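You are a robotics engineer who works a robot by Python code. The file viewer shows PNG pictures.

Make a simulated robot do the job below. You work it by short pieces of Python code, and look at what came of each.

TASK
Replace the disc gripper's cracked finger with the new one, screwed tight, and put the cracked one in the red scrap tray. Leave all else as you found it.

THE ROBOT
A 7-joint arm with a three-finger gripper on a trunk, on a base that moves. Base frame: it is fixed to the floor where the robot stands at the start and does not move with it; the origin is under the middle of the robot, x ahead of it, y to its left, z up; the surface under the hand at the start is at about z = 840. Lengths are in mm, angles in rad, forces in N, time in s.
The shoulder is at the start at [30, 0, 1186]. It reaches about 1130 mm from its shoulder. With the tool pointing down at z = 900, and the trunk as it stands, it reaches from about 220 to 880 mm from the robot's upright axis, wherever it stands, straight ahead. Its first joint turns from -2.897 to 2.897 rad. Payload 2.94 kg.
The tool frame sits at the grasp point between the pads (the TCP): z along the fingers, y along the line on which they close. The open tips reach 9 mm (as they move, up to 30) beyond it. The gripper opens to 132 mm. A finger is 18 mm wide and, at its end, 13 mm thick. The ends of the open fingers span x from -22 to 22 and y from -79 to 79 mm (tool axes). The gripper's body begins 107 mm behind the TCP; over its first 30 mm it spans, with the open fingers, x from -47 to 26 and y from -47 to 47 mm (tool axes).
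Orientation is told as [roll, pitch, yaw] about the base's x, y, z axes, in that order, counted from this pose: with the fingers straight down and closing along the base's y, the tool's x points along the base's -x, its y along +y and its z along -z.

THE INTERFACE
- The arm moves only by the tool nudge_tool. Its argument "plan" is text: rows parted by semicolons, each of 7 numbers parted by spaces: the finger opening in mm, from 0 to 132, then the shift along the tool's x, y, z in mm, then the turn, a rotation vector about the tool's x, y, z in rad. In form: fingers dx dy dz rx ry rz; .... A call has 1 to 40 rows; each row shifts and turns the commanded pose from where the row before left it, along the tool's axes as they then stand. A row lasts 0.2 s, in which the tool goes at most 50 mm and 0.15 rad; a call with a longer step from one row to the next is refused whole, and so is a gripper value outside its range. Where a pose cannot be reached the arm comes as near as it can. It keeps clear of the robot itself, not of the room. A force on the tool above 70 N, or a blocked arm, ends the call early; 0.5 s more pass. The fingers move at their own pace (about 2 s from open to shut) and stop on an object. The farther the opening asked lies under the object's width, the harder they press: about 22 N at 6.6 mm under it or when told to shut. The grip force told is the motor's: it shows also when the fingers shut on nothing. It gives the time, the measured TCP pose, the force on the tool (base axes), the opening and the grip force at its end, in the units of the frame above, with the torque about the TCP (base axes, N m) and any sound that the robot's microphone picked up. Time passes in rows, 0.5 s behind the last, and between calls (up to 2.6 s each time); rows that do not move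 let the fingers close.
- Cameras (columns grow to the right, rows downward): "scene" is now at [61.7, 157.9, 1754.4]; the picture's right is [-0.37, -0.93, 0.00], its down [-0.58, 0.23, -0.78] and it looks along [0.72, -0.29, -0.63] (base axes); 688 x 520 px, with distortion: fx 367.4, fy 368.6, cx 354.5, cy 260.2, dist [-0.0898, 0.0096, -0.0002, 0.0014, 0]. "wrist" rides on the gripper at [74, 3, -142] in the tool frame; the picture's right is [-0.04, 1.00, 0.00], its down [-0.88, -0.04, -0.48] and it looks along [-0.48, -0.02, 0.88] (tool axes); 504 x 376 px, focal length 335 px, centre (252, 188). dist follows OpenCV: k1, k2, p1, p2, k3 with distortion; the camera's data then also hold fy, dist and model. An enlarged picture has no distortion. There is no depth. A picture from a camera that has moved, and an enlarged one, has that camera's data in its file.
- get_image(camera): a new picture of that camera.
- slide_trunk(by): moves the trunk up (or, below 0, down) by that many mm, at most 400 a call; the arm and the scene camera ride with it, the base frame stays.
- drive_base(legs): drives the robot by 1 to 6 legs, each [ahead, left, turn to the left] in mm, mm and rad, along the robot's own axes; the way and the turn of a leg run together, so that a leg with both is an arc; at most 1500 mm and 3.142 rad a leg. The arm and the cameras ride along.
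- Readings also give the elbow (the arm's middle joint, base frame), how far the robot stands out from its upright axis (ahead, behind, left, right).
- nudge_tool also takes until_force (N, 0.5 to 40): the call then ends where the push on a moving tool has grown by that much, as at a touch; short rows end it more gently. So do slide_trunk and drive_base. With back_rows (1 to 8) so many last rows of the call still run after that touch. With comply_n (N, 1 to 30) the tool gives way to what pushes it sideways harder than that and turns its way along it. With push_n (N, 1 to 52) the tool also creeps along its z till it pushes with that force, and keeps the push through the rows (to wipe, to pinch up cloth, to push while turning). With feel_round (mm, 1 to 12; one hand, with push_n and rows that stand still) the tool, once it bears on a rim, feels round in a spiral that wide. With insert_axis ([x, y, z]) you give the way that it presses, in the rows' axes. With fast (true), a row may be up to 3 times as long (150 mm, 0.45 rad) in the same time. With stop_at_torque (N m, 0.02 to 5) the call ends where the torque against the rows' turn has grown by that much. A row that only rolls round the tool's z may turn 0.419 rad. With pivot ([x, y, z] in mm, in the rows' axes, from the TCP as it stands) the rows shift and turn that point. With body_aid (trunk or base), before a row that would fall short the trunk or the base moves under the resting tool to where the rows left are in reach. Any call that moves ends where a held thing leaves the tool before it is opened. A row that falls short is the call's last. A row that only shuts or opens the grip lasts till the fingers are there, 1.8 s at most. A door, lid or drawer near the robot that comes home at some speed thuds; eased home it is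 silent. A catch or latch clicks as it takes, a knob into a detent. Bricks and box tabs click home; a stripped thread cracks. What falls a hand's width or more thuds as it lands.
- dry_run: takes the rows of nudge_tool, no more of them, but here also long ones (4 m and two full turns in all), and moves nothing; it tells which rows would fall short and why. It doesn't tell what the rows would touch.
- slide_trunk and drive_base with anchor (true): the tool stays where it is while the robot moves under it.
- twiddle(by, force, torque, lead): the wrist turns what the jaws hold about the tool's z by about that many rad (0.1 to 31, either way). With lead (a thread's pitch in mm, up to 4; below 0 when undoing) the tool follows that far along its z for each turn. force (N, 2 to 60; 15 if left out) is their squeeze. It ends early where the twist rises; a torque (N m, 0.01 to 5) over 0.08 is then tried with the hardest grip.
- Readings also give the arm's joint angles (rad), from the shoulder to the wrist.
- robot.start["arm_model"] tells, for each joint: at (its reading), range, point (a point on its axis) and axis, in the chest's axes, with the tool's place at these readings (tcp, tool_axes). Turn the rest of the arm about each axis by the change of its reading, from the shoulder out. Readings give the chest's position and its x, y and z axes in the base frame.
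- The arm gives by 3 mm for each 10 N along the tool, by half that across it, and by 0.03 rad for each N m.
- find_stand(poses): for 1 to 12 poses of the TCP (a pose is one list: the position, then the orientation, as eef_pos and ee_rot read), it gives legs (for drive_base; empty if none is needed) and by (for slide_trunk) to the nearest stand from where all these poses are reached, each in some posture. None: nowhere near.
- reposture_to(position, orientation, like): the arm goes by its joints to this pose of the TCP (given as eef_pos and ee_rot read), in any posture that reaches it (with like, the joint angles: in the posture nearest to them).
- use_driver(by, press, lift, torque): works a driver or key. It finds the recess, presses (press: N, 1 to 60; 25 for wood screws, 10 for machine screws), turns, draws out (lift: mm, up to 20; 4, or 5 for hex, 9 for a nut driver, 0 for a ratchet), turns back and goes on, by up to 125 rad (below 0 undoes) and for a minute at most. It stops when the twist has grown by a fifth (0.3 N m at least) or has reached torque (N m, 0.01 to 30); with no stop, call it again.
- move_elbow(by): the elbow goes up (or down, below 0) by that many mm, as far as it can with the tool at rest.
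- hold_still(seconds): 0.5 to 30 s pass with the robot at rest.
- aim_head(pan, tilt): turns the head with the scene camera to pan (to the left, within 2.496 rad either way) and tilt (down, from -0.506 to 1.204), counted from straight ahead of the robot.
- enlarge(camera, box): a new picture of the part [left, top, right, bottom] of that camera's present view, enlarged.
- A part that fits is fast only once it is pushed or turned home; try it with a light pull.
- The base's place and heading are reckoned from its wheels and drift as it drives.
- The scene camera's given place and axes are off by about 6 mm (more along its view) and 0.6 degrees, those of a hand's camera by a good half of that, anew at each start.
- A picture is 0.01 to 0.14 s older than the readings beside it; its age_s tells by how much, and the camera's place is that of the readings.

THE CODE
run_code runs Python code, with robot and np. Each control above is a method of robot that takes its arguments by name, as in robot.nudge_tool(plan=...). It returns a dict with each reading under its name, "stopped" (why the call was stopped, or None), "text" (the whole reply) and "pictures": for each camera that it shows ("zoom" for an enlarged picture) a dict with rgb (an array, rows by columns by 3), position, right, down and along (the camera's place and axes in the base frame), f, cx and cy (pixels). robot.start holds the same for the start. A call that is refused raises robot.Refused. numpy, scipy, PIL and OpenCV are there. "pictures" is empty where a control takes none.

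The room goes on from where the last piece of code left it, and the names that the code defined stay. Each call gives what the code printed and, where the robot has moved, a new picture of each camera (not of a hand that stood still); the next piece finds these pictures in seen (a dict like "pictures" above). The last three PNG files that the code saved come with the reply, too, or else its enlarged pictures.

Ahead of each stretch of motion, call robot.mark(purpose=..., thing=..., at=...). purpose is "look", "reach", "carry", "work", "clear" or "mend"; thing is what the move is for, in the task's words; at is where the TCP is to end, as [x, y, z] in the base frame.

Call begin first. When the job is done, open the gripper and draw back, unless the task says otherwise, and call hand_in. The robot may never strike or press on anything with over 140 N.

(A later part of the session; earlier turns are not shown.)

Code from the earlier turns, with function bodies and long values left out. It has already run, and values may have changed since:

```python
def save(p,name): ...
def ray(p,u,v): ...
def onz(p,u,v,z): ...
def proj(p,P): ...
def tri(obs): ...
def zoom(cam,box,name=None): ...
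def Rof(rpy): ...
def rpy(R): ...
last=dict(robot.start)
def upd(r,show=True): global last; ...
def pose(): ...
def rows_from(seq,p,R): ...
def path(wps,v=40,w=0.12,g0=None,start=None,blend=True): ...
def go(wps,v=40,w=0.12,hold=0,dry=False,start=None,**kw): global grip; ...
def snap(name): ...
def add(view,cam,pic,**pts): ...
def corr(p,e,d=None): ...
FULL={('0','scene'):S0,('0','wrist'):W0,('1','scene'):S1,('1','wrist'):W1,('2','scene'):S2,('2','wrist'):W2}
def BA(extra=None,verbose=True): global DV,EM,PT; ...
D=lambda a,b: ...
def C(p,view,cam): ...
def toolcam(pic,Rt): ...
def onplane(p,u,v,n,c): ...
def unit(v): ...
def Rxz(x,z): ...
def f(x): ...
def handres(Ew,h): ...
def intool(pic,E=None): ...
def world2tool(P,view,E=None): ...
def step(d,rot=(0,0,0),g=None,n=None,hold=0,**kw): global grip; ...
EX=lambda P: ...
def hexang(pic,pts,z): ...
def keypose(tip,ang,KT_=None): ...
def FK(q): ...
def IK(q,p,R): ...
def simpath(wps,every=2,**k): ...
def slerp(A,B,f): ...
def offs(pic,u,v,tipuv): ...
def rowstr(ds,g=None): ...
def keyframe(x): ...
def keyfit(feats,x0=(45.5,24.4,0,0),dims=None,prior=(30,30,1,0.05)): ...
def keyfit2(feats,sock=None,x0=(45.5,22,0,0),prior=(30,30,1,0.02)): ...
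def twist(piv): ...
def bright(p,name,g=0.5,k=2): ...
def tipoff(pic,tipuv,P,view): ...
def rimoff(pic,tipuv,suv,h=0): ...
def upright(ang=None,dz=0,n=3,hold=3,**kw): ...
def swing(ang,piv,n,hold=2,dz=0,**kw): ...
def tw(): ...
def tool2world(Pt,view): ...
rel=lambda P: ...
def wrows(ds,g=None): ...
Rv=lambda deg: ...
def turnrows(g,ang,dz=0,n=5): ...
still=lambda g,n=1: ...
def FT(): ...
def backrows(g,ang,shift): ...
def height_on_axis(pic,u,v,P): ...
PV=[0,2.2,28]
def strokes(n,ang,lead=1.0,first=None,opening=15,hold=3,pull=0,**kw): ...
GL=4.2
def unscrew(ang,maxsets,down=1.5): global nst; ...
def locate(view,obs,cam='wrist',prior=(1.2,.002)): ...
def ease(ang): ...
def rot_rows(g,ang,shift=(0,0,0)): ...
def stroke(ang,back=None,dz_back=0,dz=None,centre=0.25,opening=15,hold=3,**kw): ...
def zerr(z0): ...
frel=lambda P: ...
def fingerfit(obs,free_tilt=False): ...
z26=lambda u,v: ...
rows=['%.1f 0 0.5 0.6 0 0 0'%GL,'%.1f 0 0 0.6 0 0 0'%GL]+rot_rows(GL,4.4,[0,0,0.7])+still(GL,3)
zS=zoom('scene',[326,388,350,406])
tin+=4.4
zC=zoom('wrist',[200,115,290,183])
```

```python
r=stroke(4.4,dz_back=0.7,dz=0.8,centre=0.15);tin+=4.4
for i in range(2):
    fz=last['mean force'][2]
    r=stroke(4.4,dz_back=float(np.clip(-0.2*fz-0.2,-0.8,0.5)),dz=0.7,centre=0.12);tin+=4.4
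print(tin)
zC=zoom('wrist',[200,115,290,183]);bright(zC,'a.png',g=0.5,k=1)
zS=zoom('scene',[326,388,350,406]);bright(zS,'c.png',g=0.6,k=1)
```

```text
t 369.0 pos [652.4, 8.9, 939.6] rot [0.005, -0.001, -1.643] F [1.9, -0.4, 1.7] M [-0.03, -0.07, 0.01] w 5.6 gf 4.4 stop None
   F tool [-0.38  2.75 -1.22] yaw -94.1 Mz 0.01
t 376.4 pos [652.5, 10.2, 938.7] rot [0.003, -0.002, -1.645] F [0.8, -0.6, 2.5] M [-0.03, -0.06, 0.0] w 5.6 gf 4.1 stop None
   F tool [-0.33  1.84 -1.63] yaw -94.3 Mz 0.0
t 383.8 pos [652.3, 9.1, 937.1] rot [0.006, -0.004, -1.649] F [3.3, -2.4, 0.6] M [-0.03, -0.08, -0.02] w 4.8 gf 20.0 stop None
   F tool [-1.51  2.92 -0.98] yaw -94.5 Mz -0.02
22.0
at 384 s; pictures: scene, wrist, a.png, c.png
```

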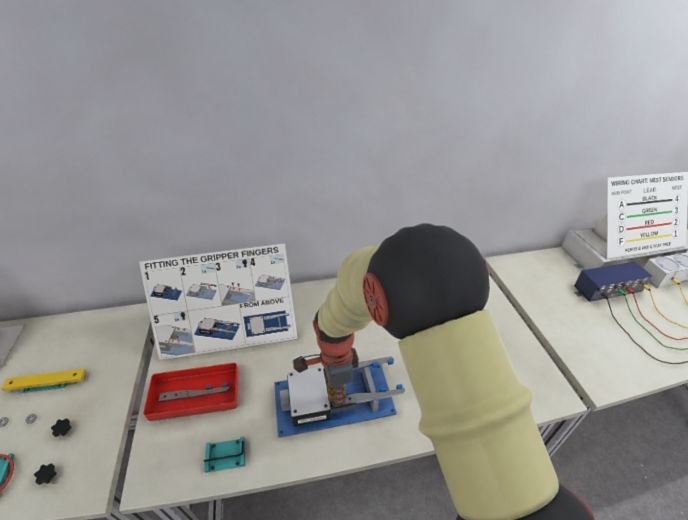

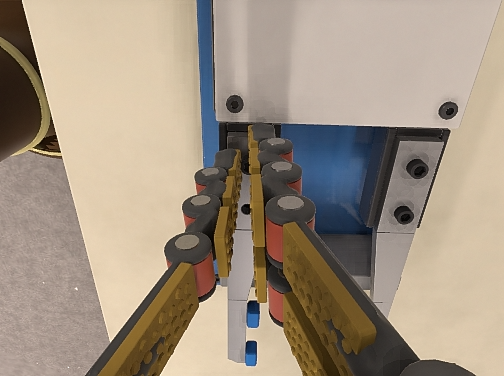

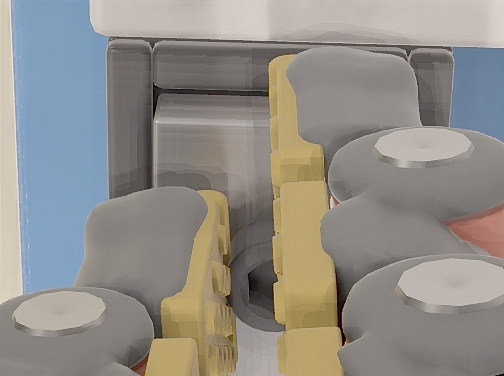

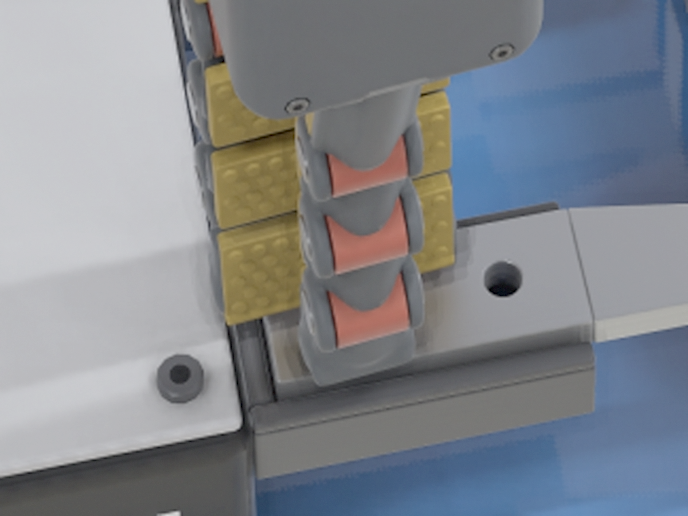

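```python
def regrip(back,dz_back,centre=0.15,opening=15):
    p,R=pose();F=R.T@np.array(last.get('mean force',[0,0,0]));sh=np.clip(F[:2]*centre,-1,1)
    rows=still(opening)+['%.1f 0 0 %.2f 0 0 0'%(opening,min(dz_back,0))]+rot_rows(opening,back,[sh[0],sh[1],max(dz_back,0)])+still(GL)
    return upd(robot.nudge_tool(plan=';'.join(rows),pivot=PV))
def turn(ang,dz,**kw):
    r=upd(robot.nudge_tool(plan=';'.join(rot_rows(GL,ang,[0,0,dz])+still(GL,3)),pivot=PV,**kw));FT();return r
r=regrip(-4.4,-1.3)
zC0=zoom('wrist',[230,140,270,180]);bright(zC0,'a.png',g=0.5,k=1)
r=turn(4.4,0.5,stop_at_torque=0.09)
zC=zoom('wrist',[230,140,270,180]);bright(zC,'b.png',g=0.5,k=1)
```

```text
t 389.5 pos [655.6, 11.3, 937.7] rot [0.008, 0.0, 2.757] F [-0.4, -3.0, -0.6] M [-0.09, 0.02, 0.0] w 5.6 gf 16.5 stop None
t 392.7 pos [652.3, 9.2, 937.4] rot [0.0, -0.007, -1.642] F [0.6, -0.8, -0.6] M [0.0, -0.05, -0.02] w 5.1 gf 20.3 stop stopped in row 14: the torque grew by the amount asked; the commanded pose is now the measured one
   F tool [-3.73  0.13 -1.  ] yaw -94.1 Mz -0.02
at 393 s; pictures: scene, wrist, a.png, b.png
```

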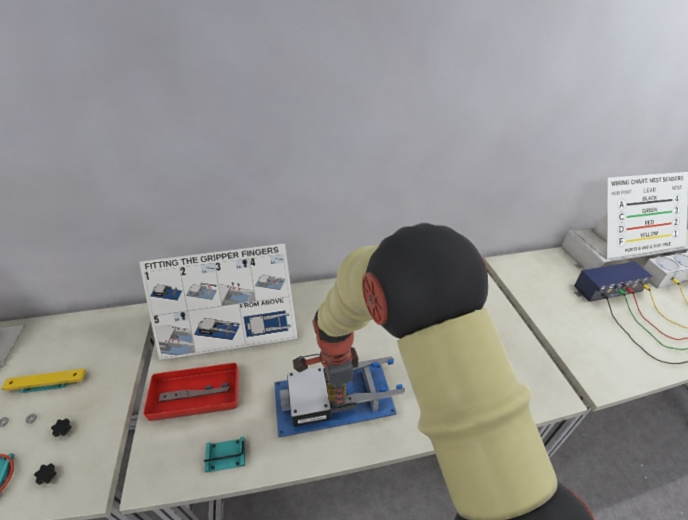

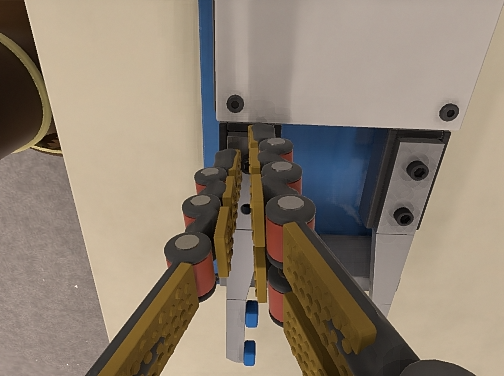

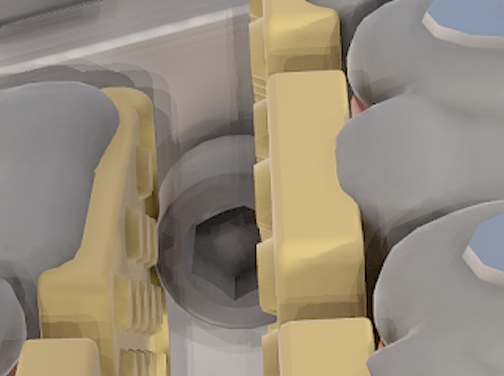

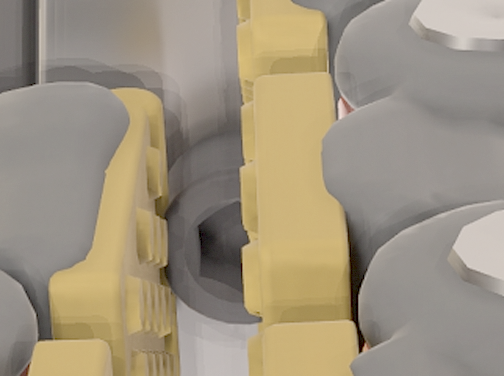

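```python
tin+=4.4
last['mean force']=[0,0,0]
r=regrip(-3.0,-0.8)
zC0=zoom('wrist',[230,140,270,180]);bright(zC0,'a.png',g=0.5,k=1)
r=turn(3.0,0.2,stop_at_torque=0.10)
zC=zoom('wrist',[230,140,270,180]);bright(zC,'b.png',g=0.5,k=1)
```

```text
t 396.5 pos [656.3, 9.0, 938.5] rot [0.002, 0.003, 1.363] F [-1.9, -0.6, 0.5] M [0.01, 0.05, 0.03] w 6.4 gf 4.6 stop None
t 400.2 pos [652.6, 9.0, 938.5] rot [0.002, -0.006, -1.636] F [0.6, -0.9, 0.8] M [-0.01, -0.08, 0.01] w 5.9 gf 6.0 stop None
   F tool [-0.74  1.38 -0.3 ] yaw -93.7 Mz 0.01
at 400 s; pictures: scene, wrist, a.png, b.png
```

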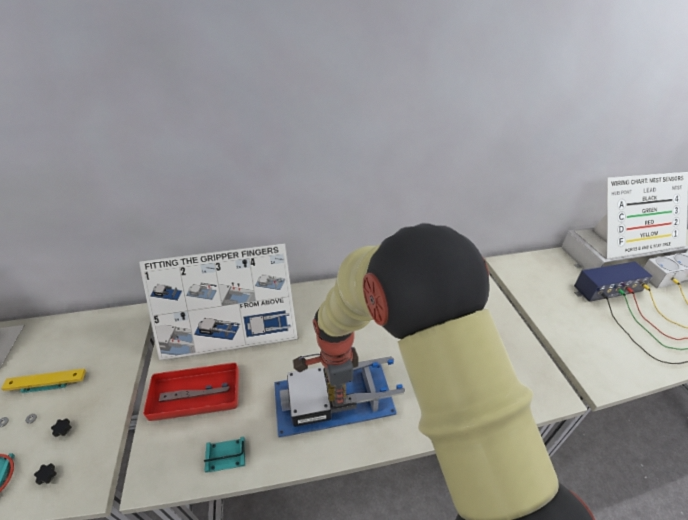

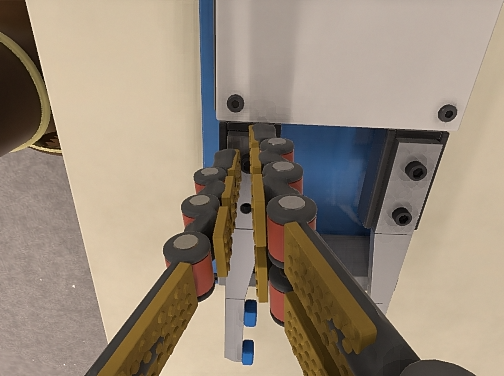

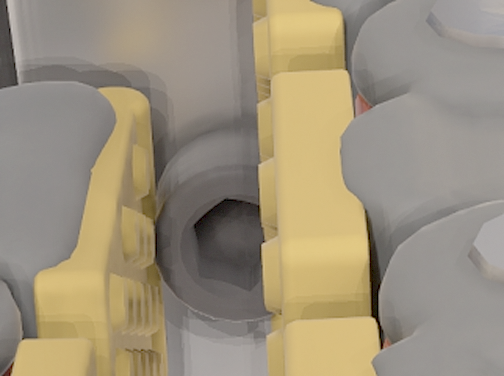

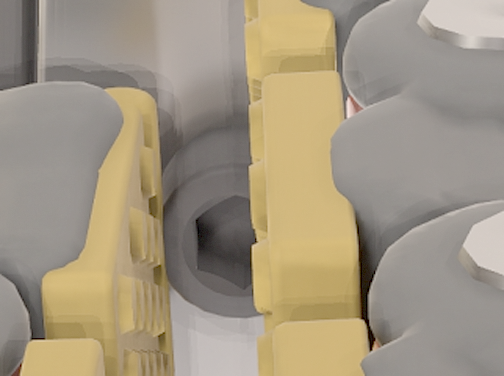

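```python
p,R=pose()
robot.mark(purpose='clear',thing='inner screw',at=(p+[0,0,16]).tolist())
r=upd(robot.nudge_tool(plan='16 0 0 0 0 0 0; 16 0 0 -5 0 0 0; 16 0 0 -11 0 0 0'));grip=16
zA=zoom('wrist',[200,100,320,220]);bright(zA,'c.png',g=0.6,k=1)
d=snap('38');FULL[('38','wrist')]=d['wrist'];z38=zA
p,R=pose();Q=Rv(81)
tgt=np.array([831.8,-332.0,899.])
robot.mark(purpose='reach',thing='outer screw',at=(tgt-[0,0,13]).tolist())
r=go([(p+[25,-50,22],Rv(-55),16),([770,-210,965],Rv(30),16),(tgt+[-10,20,32],Rv(76),16),(tgt+[0,0,8],Q,16),(tgt,Q,16)],w=0.135)
d=snap('39');FULL[('39','wrist')]=d['wrist']
zB=zoom('wrist',[200,0,420,165],'b.png')
zA=zoom('wrist',[200,115,290,183],'a.png')
```

```text
t 401.8 pos [653.4, 9.6, 955.4] rot [0.0, -0.006, -1.636] F [-0.2, -0.2, -0.7] M [0.01, -0.04, 0.04] w 16.2 gf 0.1 stop None
38 cam in tool [  73.93    3.33 -140.65]
t 407.9 pos [831.4, -332.1, 896.3] rot [0.0, 0.001, 1.409] F [0.3, 0.6, 0.3] M [0.0, -0.01, -0.01] w 16.2 gf 0.0 stop None
39 cam in tool [  73.78    4.8  -143.03]
at 408 s; pictures: scene, wrist, c.png, b.png, a.png
```

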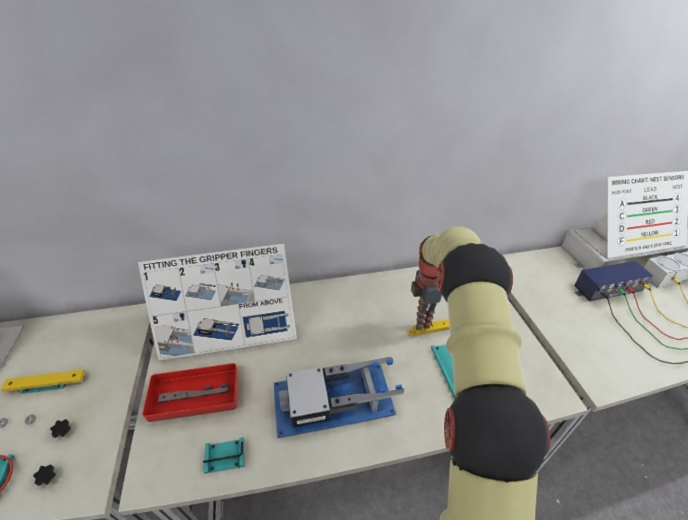

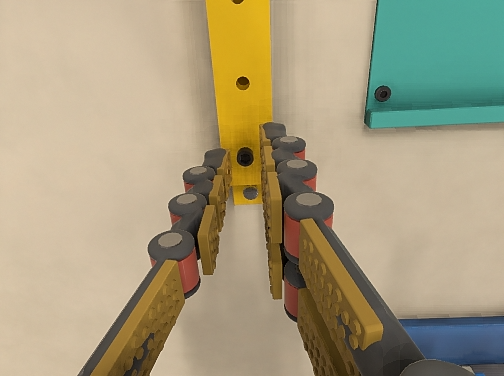

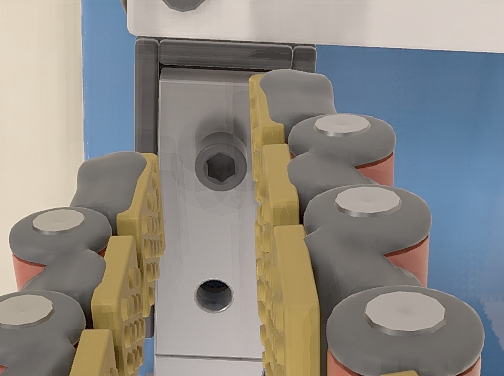

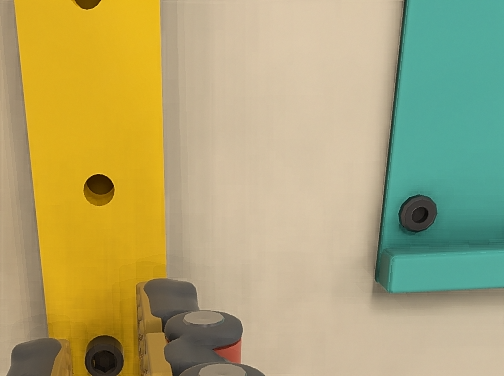

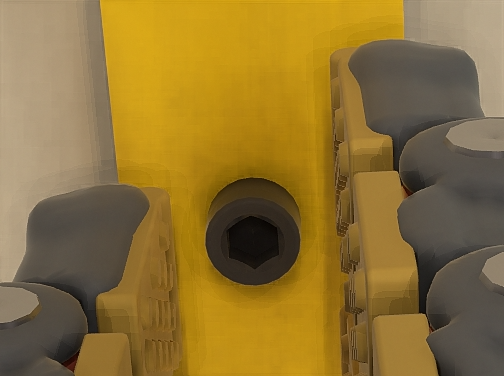

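```python
zS=zoom('scene',[315,360,375,415]);bright(zS,'c.png',g=0.7,k=1)
locate('39',[('h2',zB,99,190),('rk1',zB,419,213)],prior=(2,.003))
zs=world2tool(PT['h1'],'39')[2];top=onplane(intool(zA),253,242,[0,0,1],zs-6);print(zs,top,world2tool(PT['h1'],'39'))
dz=min(top[2]-25.5,last['eef_pos'][2]-885.2);dx=top[0];dy=top[1]-1.4
r=upd(robot.nudge_tool(plan=rowstr([[dx*0.6,dy*0.5,dz*0.35],[dx*0.3,dy*0.3,dz*0.4],[0,0,dz*0.25-1.2],[0,0,0.6],[0,0,0.6]],16),until_force=3))
zA=zoom('wrist',[200,115,290,183],'a.png')
```

```text
view 39 [ 0.79 -1.36 -0.05] [ 0.01  0.01 -0.22] res [ 0.   -0.73 -0.04  0.75]
44.20818241697441 [-1.17 -0.82 38.21] [-0.69  0.27 44.21]
t 409.4 pos [832.3, -331.3, 884.9] rot [0.0, -0.001, 1.407] F [-0.3, -0.4, 0.9] M [-0.01, 0.01, -0.02] w 16.2 gf 0.1 stop None
at 409 s; pictures: scene, wrist, c.png, a.png
```

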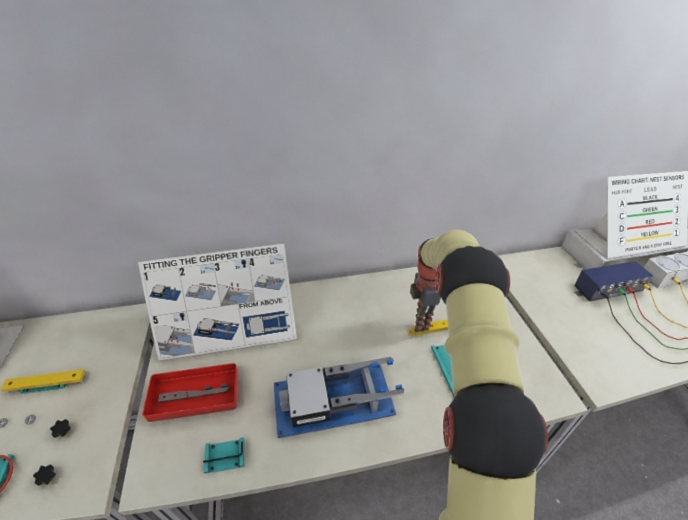

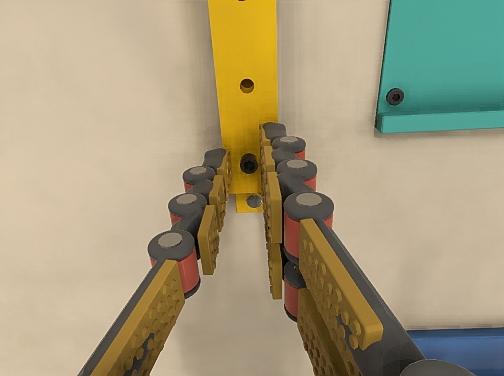

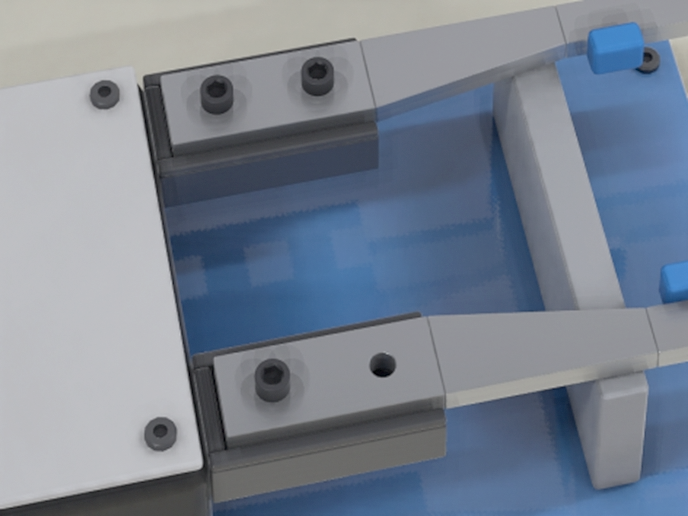

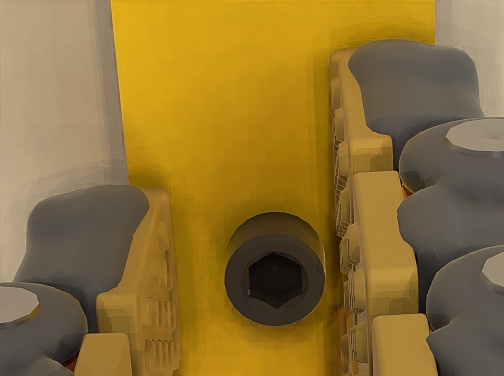

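```python
r=upd(robot.nudge_tool(plan=rowstr([[0,0,0],[0,0,0],[0,0,0],[0,0,0]],GL)));grip=GL
assert 4.8<last['grip_width']<7.5
robot.mark(purpose='carry',thing='outer screw',at=[650.1,-18.4,941])
r=upd(robot.nudge_tool(plan=rowstr([[0,0,-3],[0,0,-6],[0,0,-9],[0,0,-8]],GL)))
zC=zoom('wrist',[230,135,270,175]);bright(zC,'b.png',g=0.5,k=1)
assert 4.8<last['grip_width']<7.5 and not r['stopped']
p,R=pose();Q=Rv(160)
q=np.array([650.6,-18.8,952.5])
r=go([(p+[-20,45,55],slerp(R,Q,0.1),GL),(q+[18,-35,30],slerp(R,Q,0.85),GL),(q+[0,0,12],Q,GL),(q,Q,GL)],v=33)
d=snap('40');FULL[('40','wrist')]=d['wrist']
zB=zoom('wrist',[0,0,330,250])
zC=zoom('wrist',[225,125,275,175]);bright(zC,'a.png',g=0.5,k=2)
zS=zoom('scene',[330,388,354,406]);bright(zS,'c.png',g=0.6,k=1)
```

```text
t 410.7 pos [832.4, -330.8, 885.2] rot [0.004, -0.002, 1.411] F [-2.7, -0.6, 0.5] M [0.0, 0.09, -0.02] w 6.1 gf 4.3 stop None
t 411.9 pos [832.2, -331.5, 911.8] rot [-0.001, -0.002, 1.41] F [-0.6, -0.5, -0.2] M [0.0, 0.03, 0.02] w 6.1 gf 4.6 stop None
t 416.0 pos [649.0, -19.7, 953.2] rot [0.0, -0.001, 2.796] F [0.2, -0.5, 0.5] M [-0.01, 0.0, -0.01] w 5.6 gf 4.4 stop None
40 cam in tool [  75.43    1.49 -142.08]
at 416 s; pictures: scene, wrist, b.png, a.png, c.png
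```

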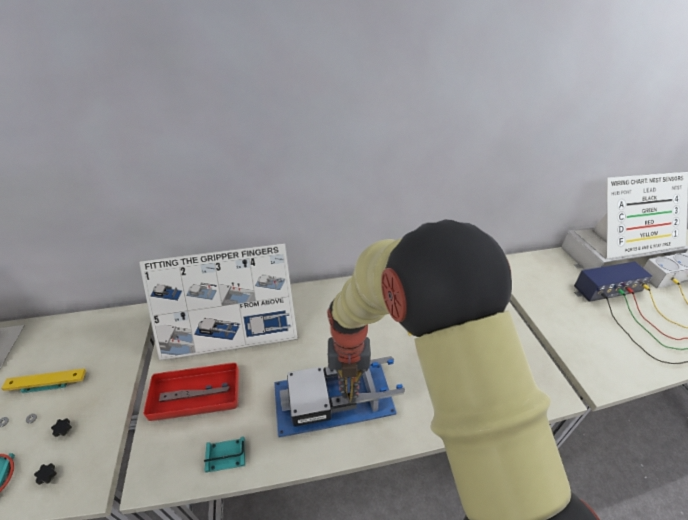

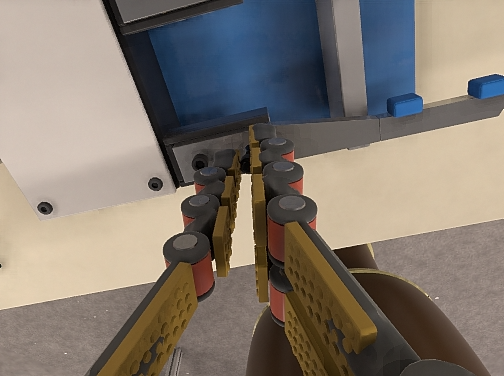

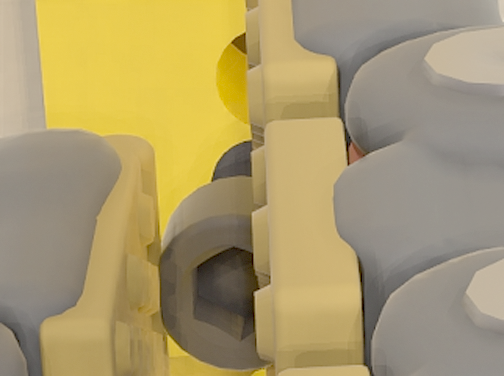

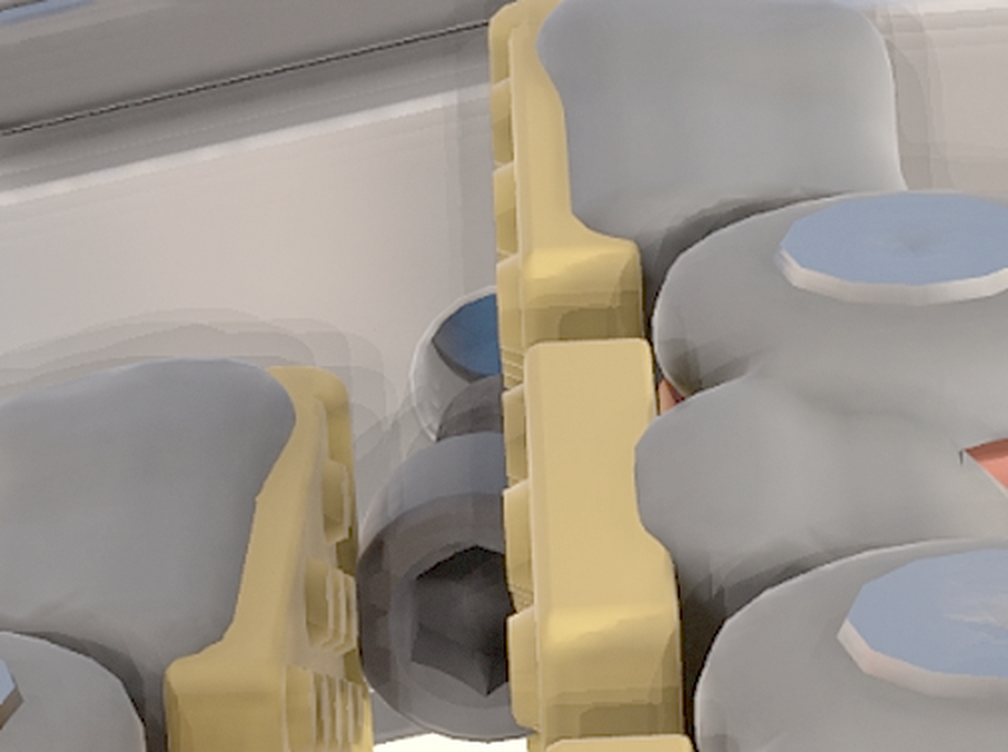

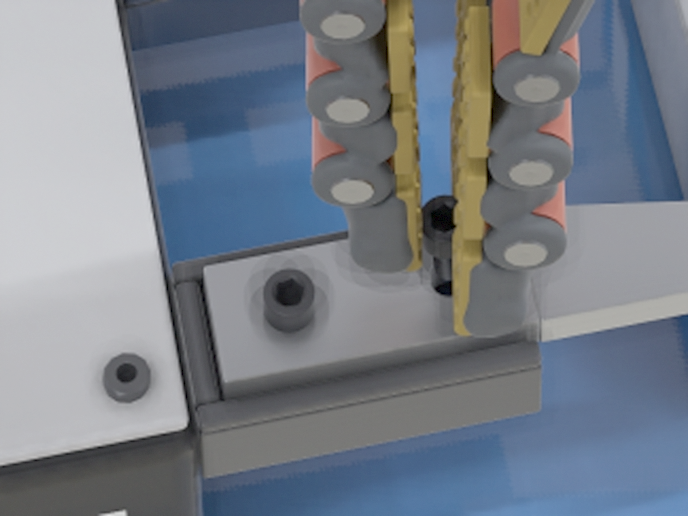

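```python
r=step([1.1,-0.5,3.0],n=2)
zC=zoom('wrist',[225,125,275,175]);bright(zC,'a.png',g=0.5,k=2)
zS=zoom('scene',[330,388,354,406]);bright(zS,'c.png',g=0.6,k=1)
```

```text
t 417.0 pos [651.8, -17.9, 950.4] rot [0.0, -0.001, 2.796] F [0.0, 0.6, 0.1] M [0.01, 0.01, -0.04] w 5.6 gf 4.0 stop None
at 417 s; pictures: scene, wrist, a.png, c.png
```

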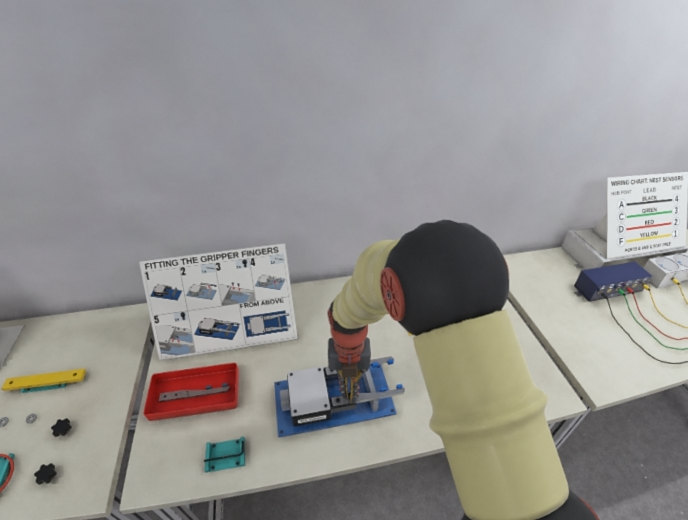

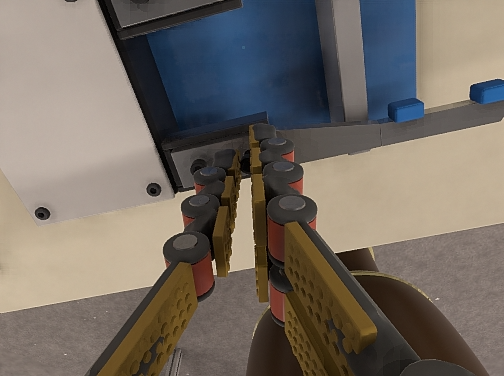

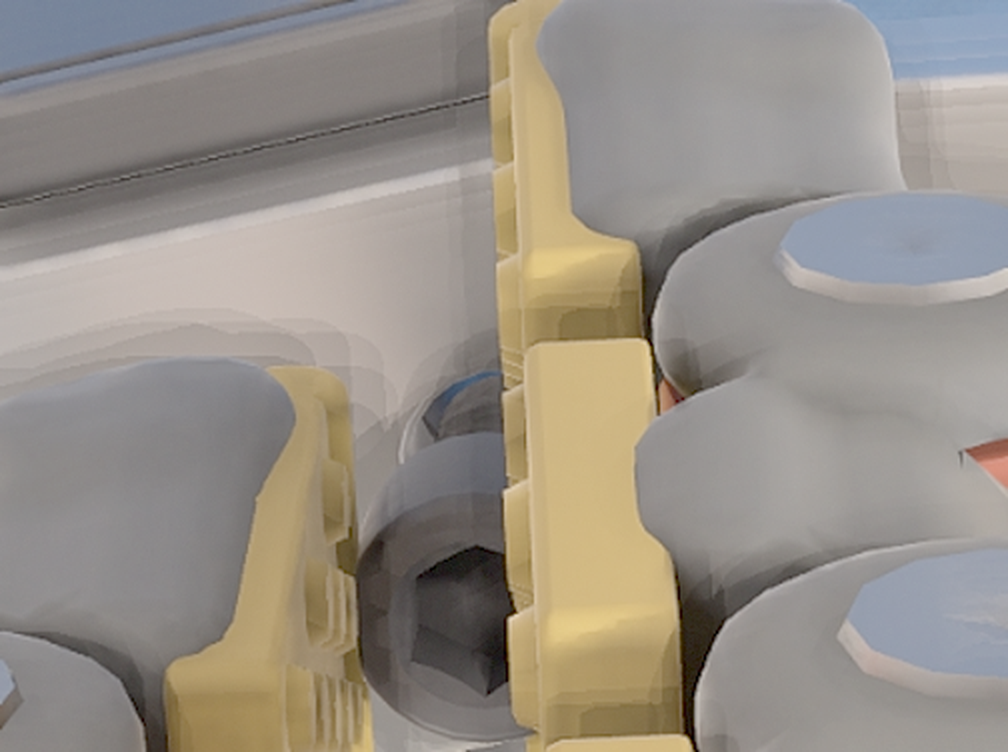

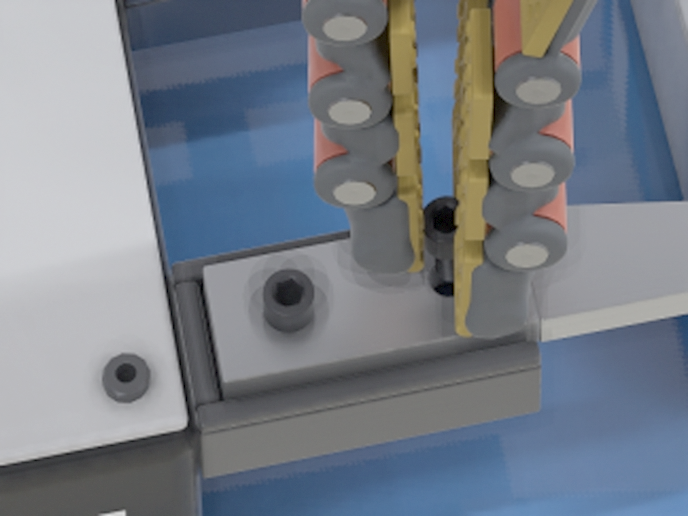

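```python
r=step([-0.45,-0.9,0.8],n=1,hold=1)
zC=zoom('wrist',[225,125,275,175]);bright(zC,'a.png',g=0.5,k=2)
```

```text
t 417.4 pos [653.0, -16.9, 949.4] rot [0.0, -0.001, 2.796] F [0.7, 0.8, -0.7] M [0.01, -0.02, 0.01] w 5.6 gf 4.0 stop None
at 417 s; pictures: scene, wrist, a.png
```

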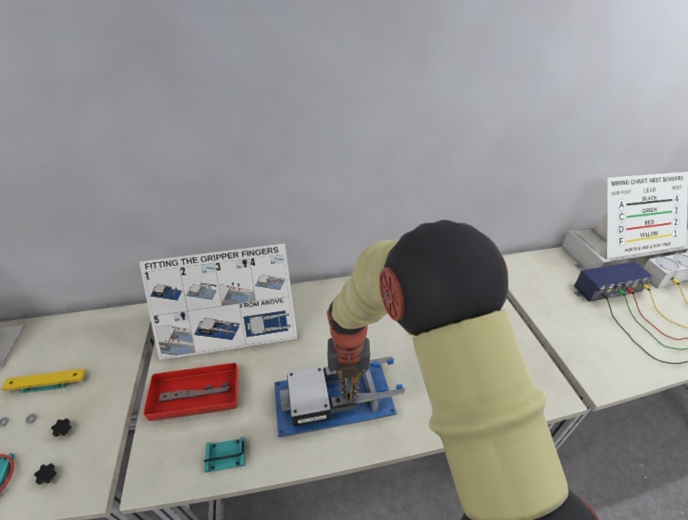

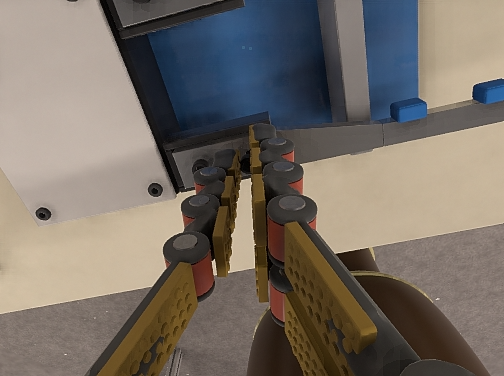

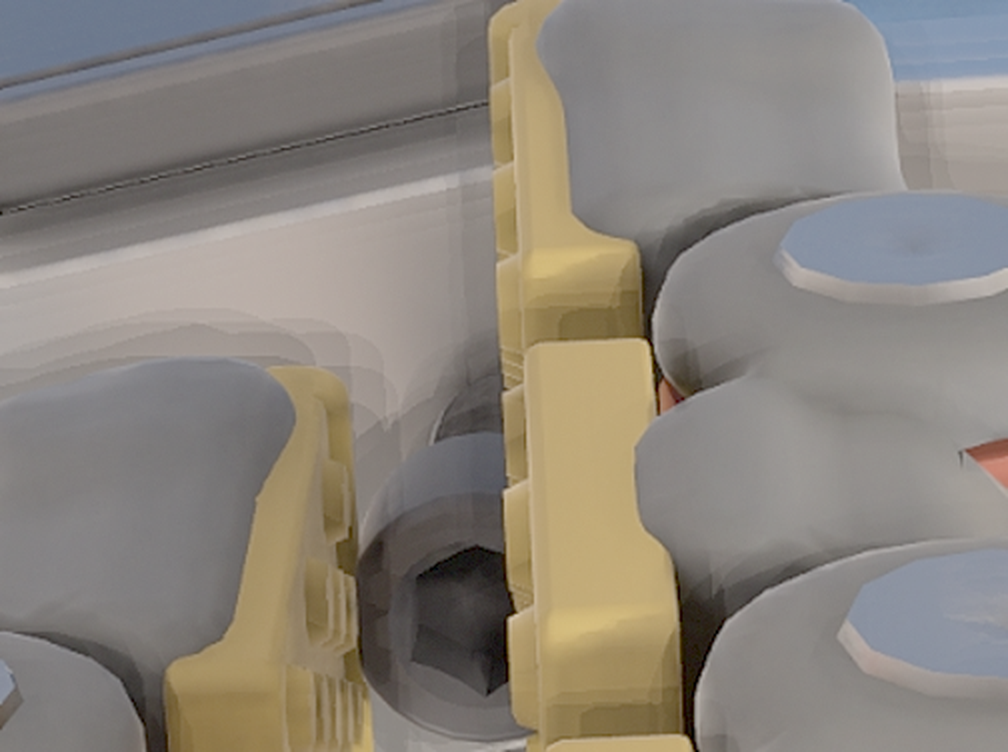

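```python
r=upd(robot.nudge_tool(plan=rowstr([[-0.75,0,0.2],[0,0,0.3]]+[[0,0,0.9]]*9+[[0,0,0]]*2,GL),until_force=3.0));FT()
zC=zoom('wrist',[225,125,275,175]);bright(zC,'a.png',g=0.5,k=2)
zS=zoom('scene',[330,388,354,406]);bright(zS,'c.png',g=0.6,k=1)
```

```text
t 420.0 pos [650.8, -17.8, 942.2] rot [0.005, -0.005, 2.796] F [-0.6, -4.7, -2.8] M [-0.08, 0.01, 0.0] w 5.2 gf 19.3 stop stopped in row 11: the force on the tool changed by as much as was asked; the commanded pose now lies on the row's line, as far along as the tool got
   F tool [1.04 4.61 2.82] yaw 160.2 Mz 0.0
at 420 s; pictures: scene, wrist, a.png, c.png
```

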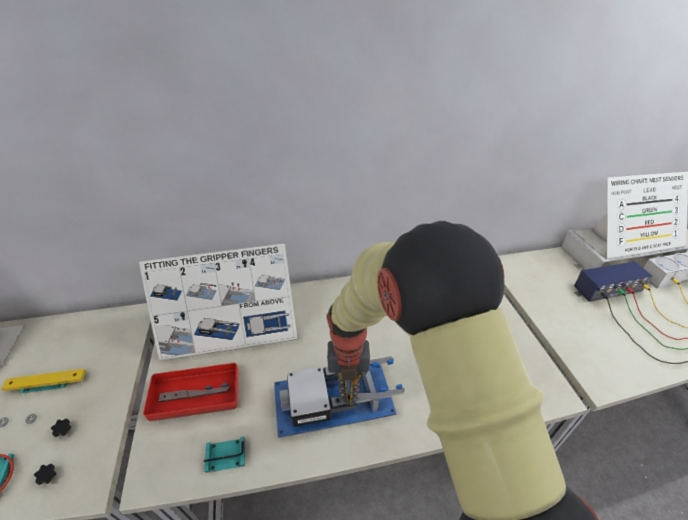

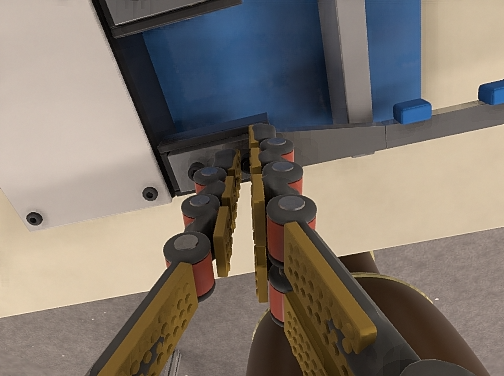

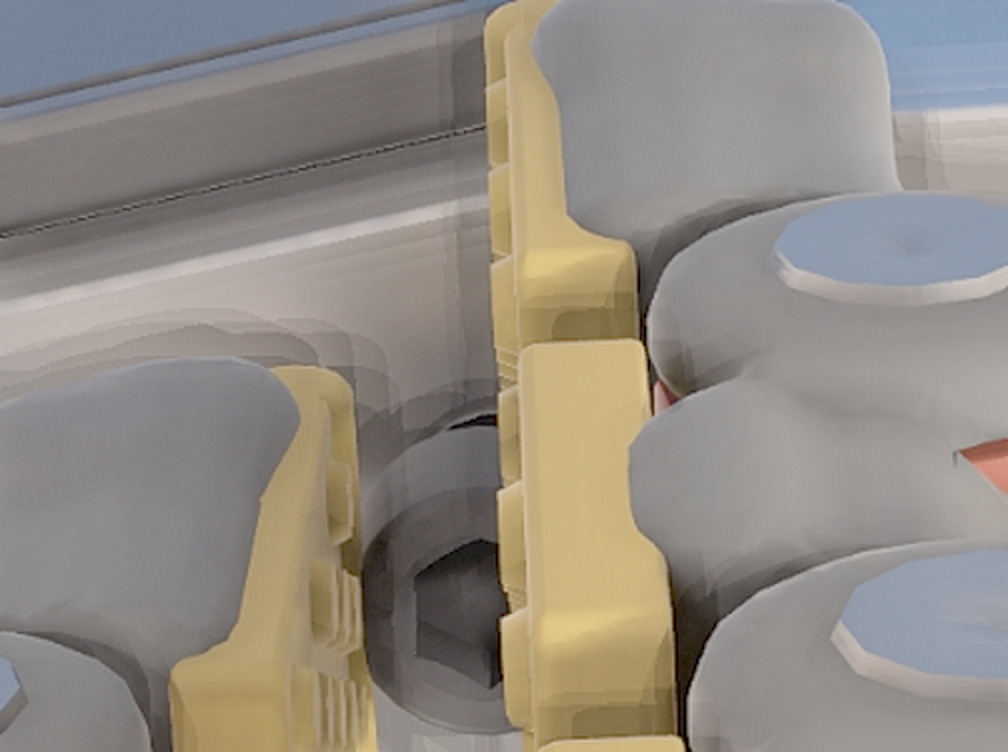

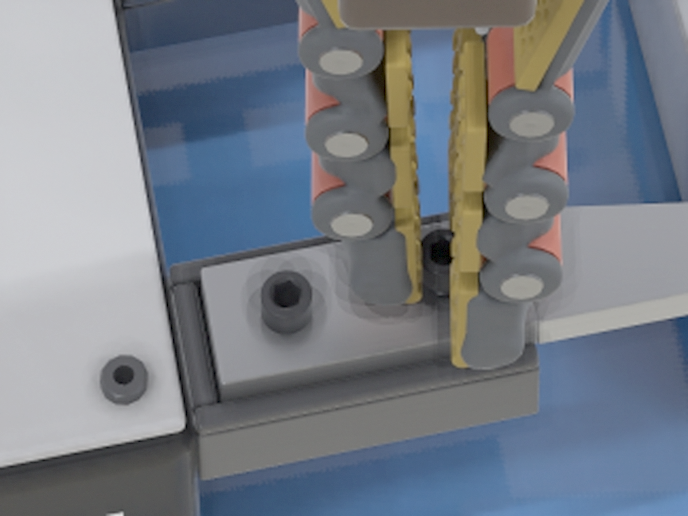

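```python
robot.mark(purpose='work',thing='outer screw',at=[650.5,-19,937.5])
rows=['%.1f 0.15 0.7 0.7 0 0 0'%GL,'%.1f 0.15 0.7 0.7 0 0 0'%GL]+rot_rows(GL,1.58,[0,0,0.5])+still(GL,3)
r=upd(robot.nudge_tool(plan=';'.join(rows),pivot=PV));FT();tin=1.58
zC=zoom('wrist',[200,115,290,183]);bright(zC,'a.png',g=0.5,k=1)
zS=zoom('scene',[330,388,354,406]);bright(zS,'c.png',g=0.6,k=1)
```

```text
t 422.1 pos [652.2, -21.0, 942.1] rot [0.004, -0.001, 1.214] F [-1.6, 2.3, 1.7] M [0.03, 0.03, 0.03] w 5.2 gf 19.0 stop None
   F tool [-2.06  2.19 -2.1 ] yaw 69.6 Mz 0.03
at 422 s; pictures: scene, wrist, a.png, c.png
```

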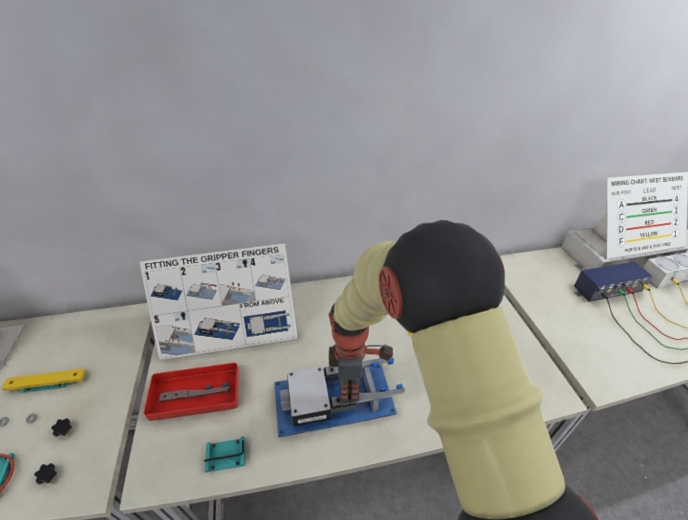

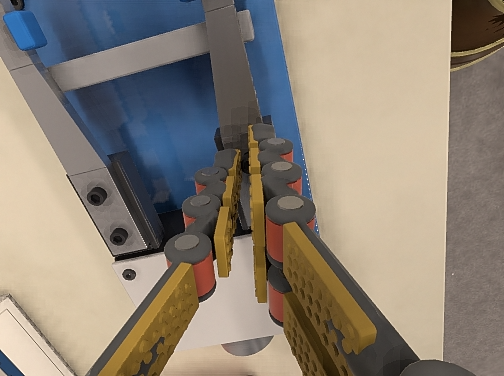

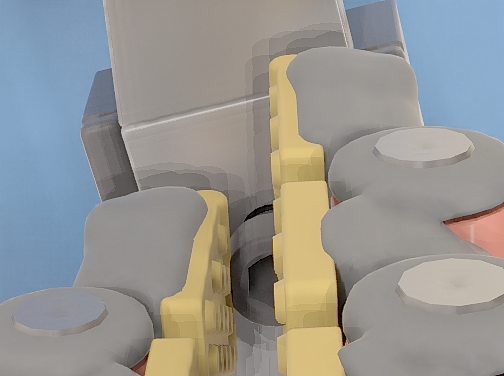

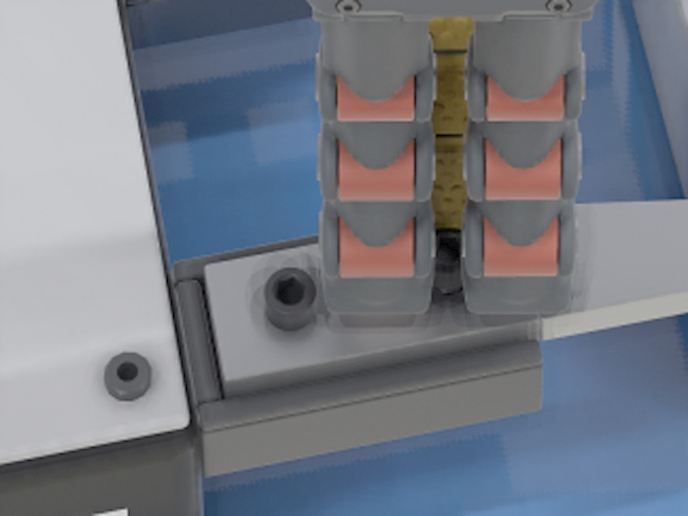

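```python
def shortset(n,ang=1.58,up=0.0,down=0.25,first=(0,0,0),**kw):
    rows=[]
    for i in range(n):
        sh=np.array([0,0,-up])+(np.array(first) if i==0 else 0)
        rows+=still(15)+rot_rows(15,-ang,sh)+still(GL)+rot_rows(GL,ang,[0,0,down])
    r=upd(robot.nudge_tool(plan=';'.join(rows+still(GL,3)),pivot=PV,**kw));FT()
    if r['stopped'] and not kw: raise RuntimeError(r['stopped'])
    return r
def recentre(k=0.2):
    p,R=pose();F=R.T@np.array(last['mean force']);return np.r_[np.clip(F[:2]*k,-0.8,0.8),0]
r=shortset(3,up=0.6,down=0.85,first=recentre()+[0,0,0.5]);tin+=3*1.58
r=shortset(3,up=0.4,down=0.65,first=recentre());tin+=3*1.58
r=upd(robot.nudge_tool(plan=rowstr([[0,0,-1.0]]*2+[[0,0,0]]*4,GL)));FT()
zC=zoom('wrist',[200,115,290,183]);bright(zC,'a.png',g=0.5,k=1)
zS=zoom('scene',[330,388,354,406]);bright(zS,'c.png',g=0.6,k=1)
```

```text
t 434.5 pos [651.2, -21.1, 939.9] rot [0.003, -0.005, 1.21] F [-1.0, 3.2, 1.8] M [0.08, 0.05, 0.03] w 5.2 gf 18.6 stop None
   F tool [-2.47  1.39 -1.26] yaw 69.3 Mz 0.03
t 446.5 pos [650.9, -20.1, 938.7] rot [0.001, 0.003, 1.216] F [-0.3, -0.8, 2.5] M [-0.05, 0.04, 0.03] w 5.2 gf 17.3 stop None
   F tool [ 1.43  1.38 -1.51] yaw 69.7 Mz 0.03
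t 447.8 pos [650.8, -20.1, 938.8] rot [0.001, 0.002, 1.219] F [0.9, -1.1, -3.9] M [-0.03, -0.05, -0.01] w 5.2 gf 16.4 stop None
   F tool [ 0.14 -1.56  3.16] yaw 69.8 Mz -0.01
at 448 s; pictures: scene, wrist, a.png, c.png
```

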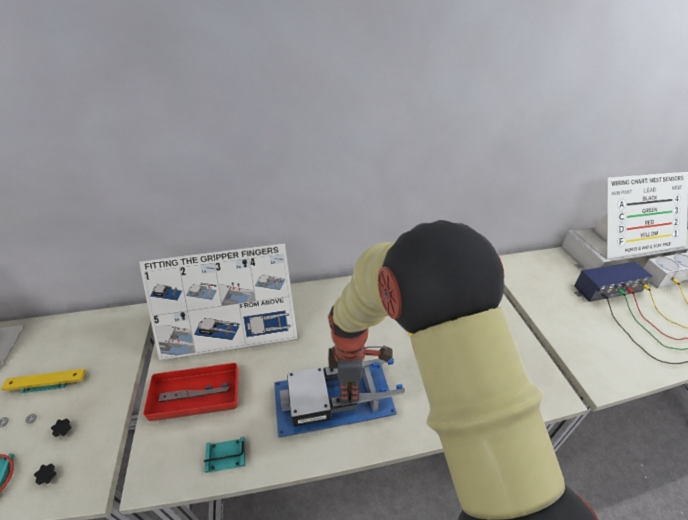

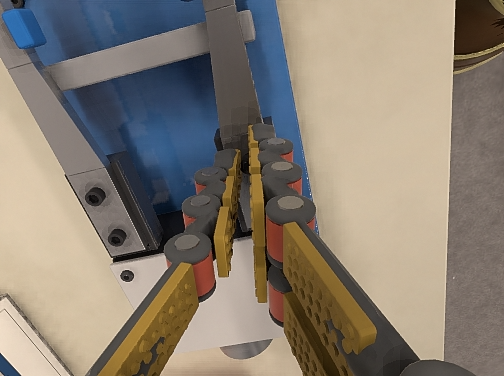

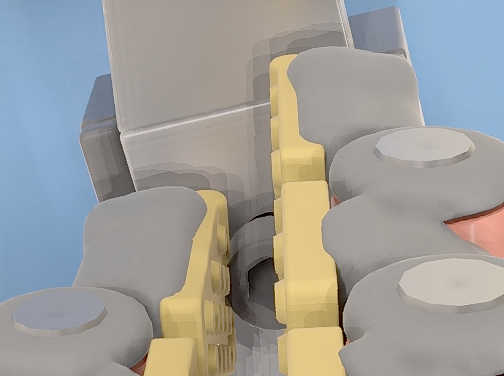

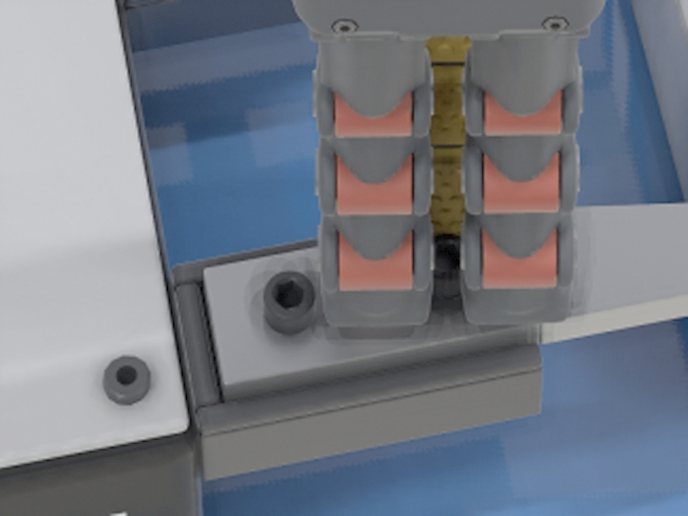

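```python
r=shortset(3,up=0.0,down=0.25,first=[0,0,0.1]);tin+=3*1.58
r=shortset(3,up=0.1,down=0.25,first=recentre(0.15)+[0,0,float(np.clip(0.6*(last['eef_pos'][2]-939.0),-0.6,0.6))]);tin+=3*1.58
print(tin)
zC=zoom('wrist',[200,115,290,183]);bright(zC,'a.png',g=0.5,k=1)
zS=zoom('scene',[330,388,354,406]);bright(zS,'c.png',g=0.6,k=1)
```

```text
t 460.4 pos [650.8, -20.2, 938.5] rot [0.001, 0.0, 1.218] F [2.4, 2.2, 0.4] M [0.08, -0.03, -0.02] w 5.2 gf 17.9 stop None
   F tool [-2.07 -0.09  0.07] yaw 69.8 Mz -0.02
t 476.8 pos [653.3, -19.7, 941.6] rot [-0.001, -0.002, 1.216] F [0.2, 0.6, 5.8] M [-0.03, 0.01, 0.0] w 0.2 gf 0.0 stop None
   F tool [-0.88 -0.37 -6.07] yaw 69.7 Mz 0.0
20.54
at 477 s; pictures: scene, wrist, a.png, c.png
```

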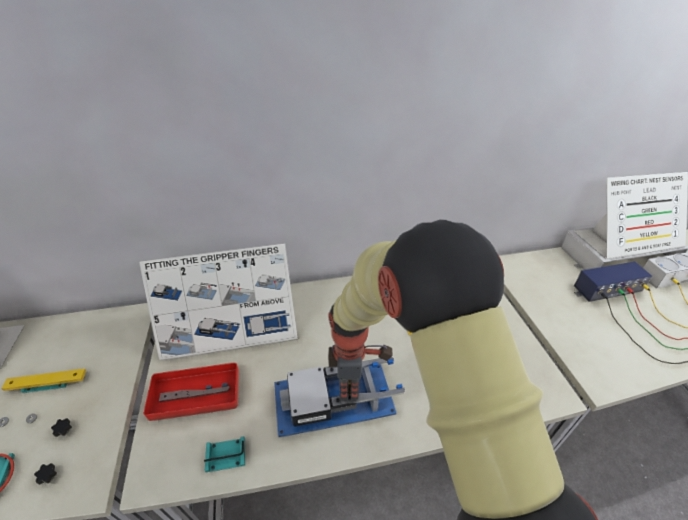

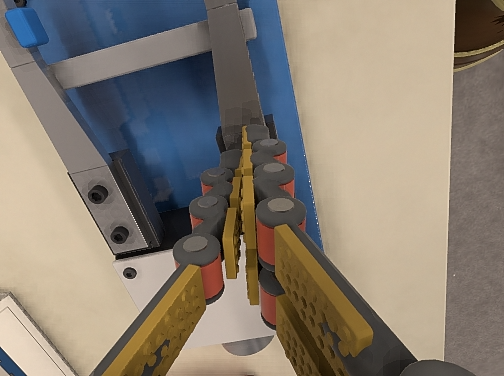

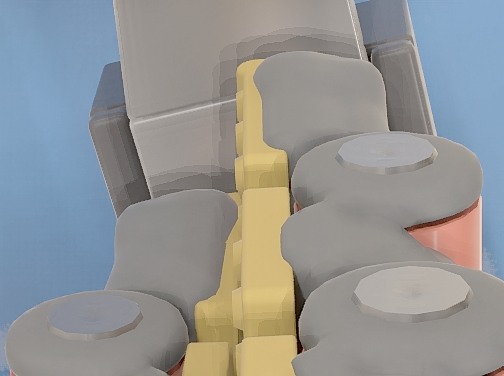

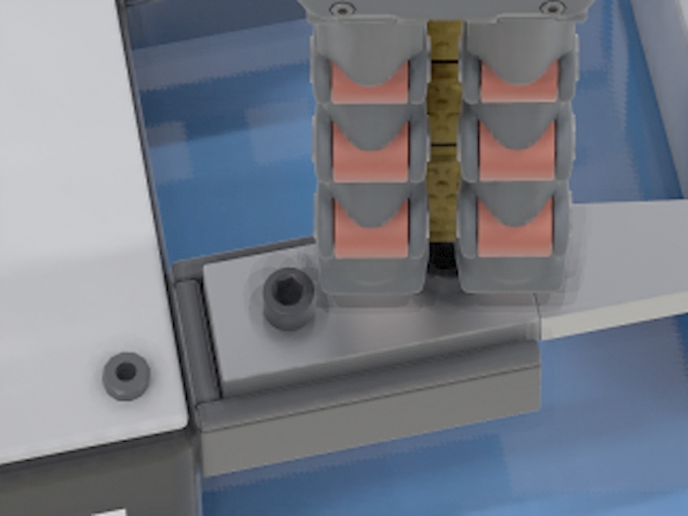

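```python
robot.mark(purpose='mend',thing='outer screw',at=[651,-20,943])
r=upd(robot.nudge_tool(plan='16 0 0 -2.5 0 0 0; 16 0 0 -1 0 0 0; 16 0 0 0 0 0 0; 16 0 0 0 0 0 0; 16 0 0 0 0 0 0; 16 0 0 0 0 0 0'));grip=16;FT()
d=snap('41');FULL[('41','wrist')]=d['wrist']
zA=zoom('wrist',[200,115,320,235]);bright(zA,'a.png',g=0.6,k=2)
zB=zoom('wrist',[70,140,290,300],'b.png')
zS=zoom('scene',[330,388,354,406]);bright(zS,'c.png',g=0.6,k=1)
```

```text
t 478.1 pos [651.3, -21.1, 942.3] rot [0.001, -0.002, 1.216] F [-0.4, 0.3, 0.8] M [0.04, -0.03, -0.05] w 16.0 gf 0.1 stop None
   F tool [-0.44  0.29  0.07] yaw 69.7 Mz -0.05
41 cam in tool [  73.63    2.19 -143.05]
at 478 s; pictures: scene, wrist, a.png, b.png, c.png
```

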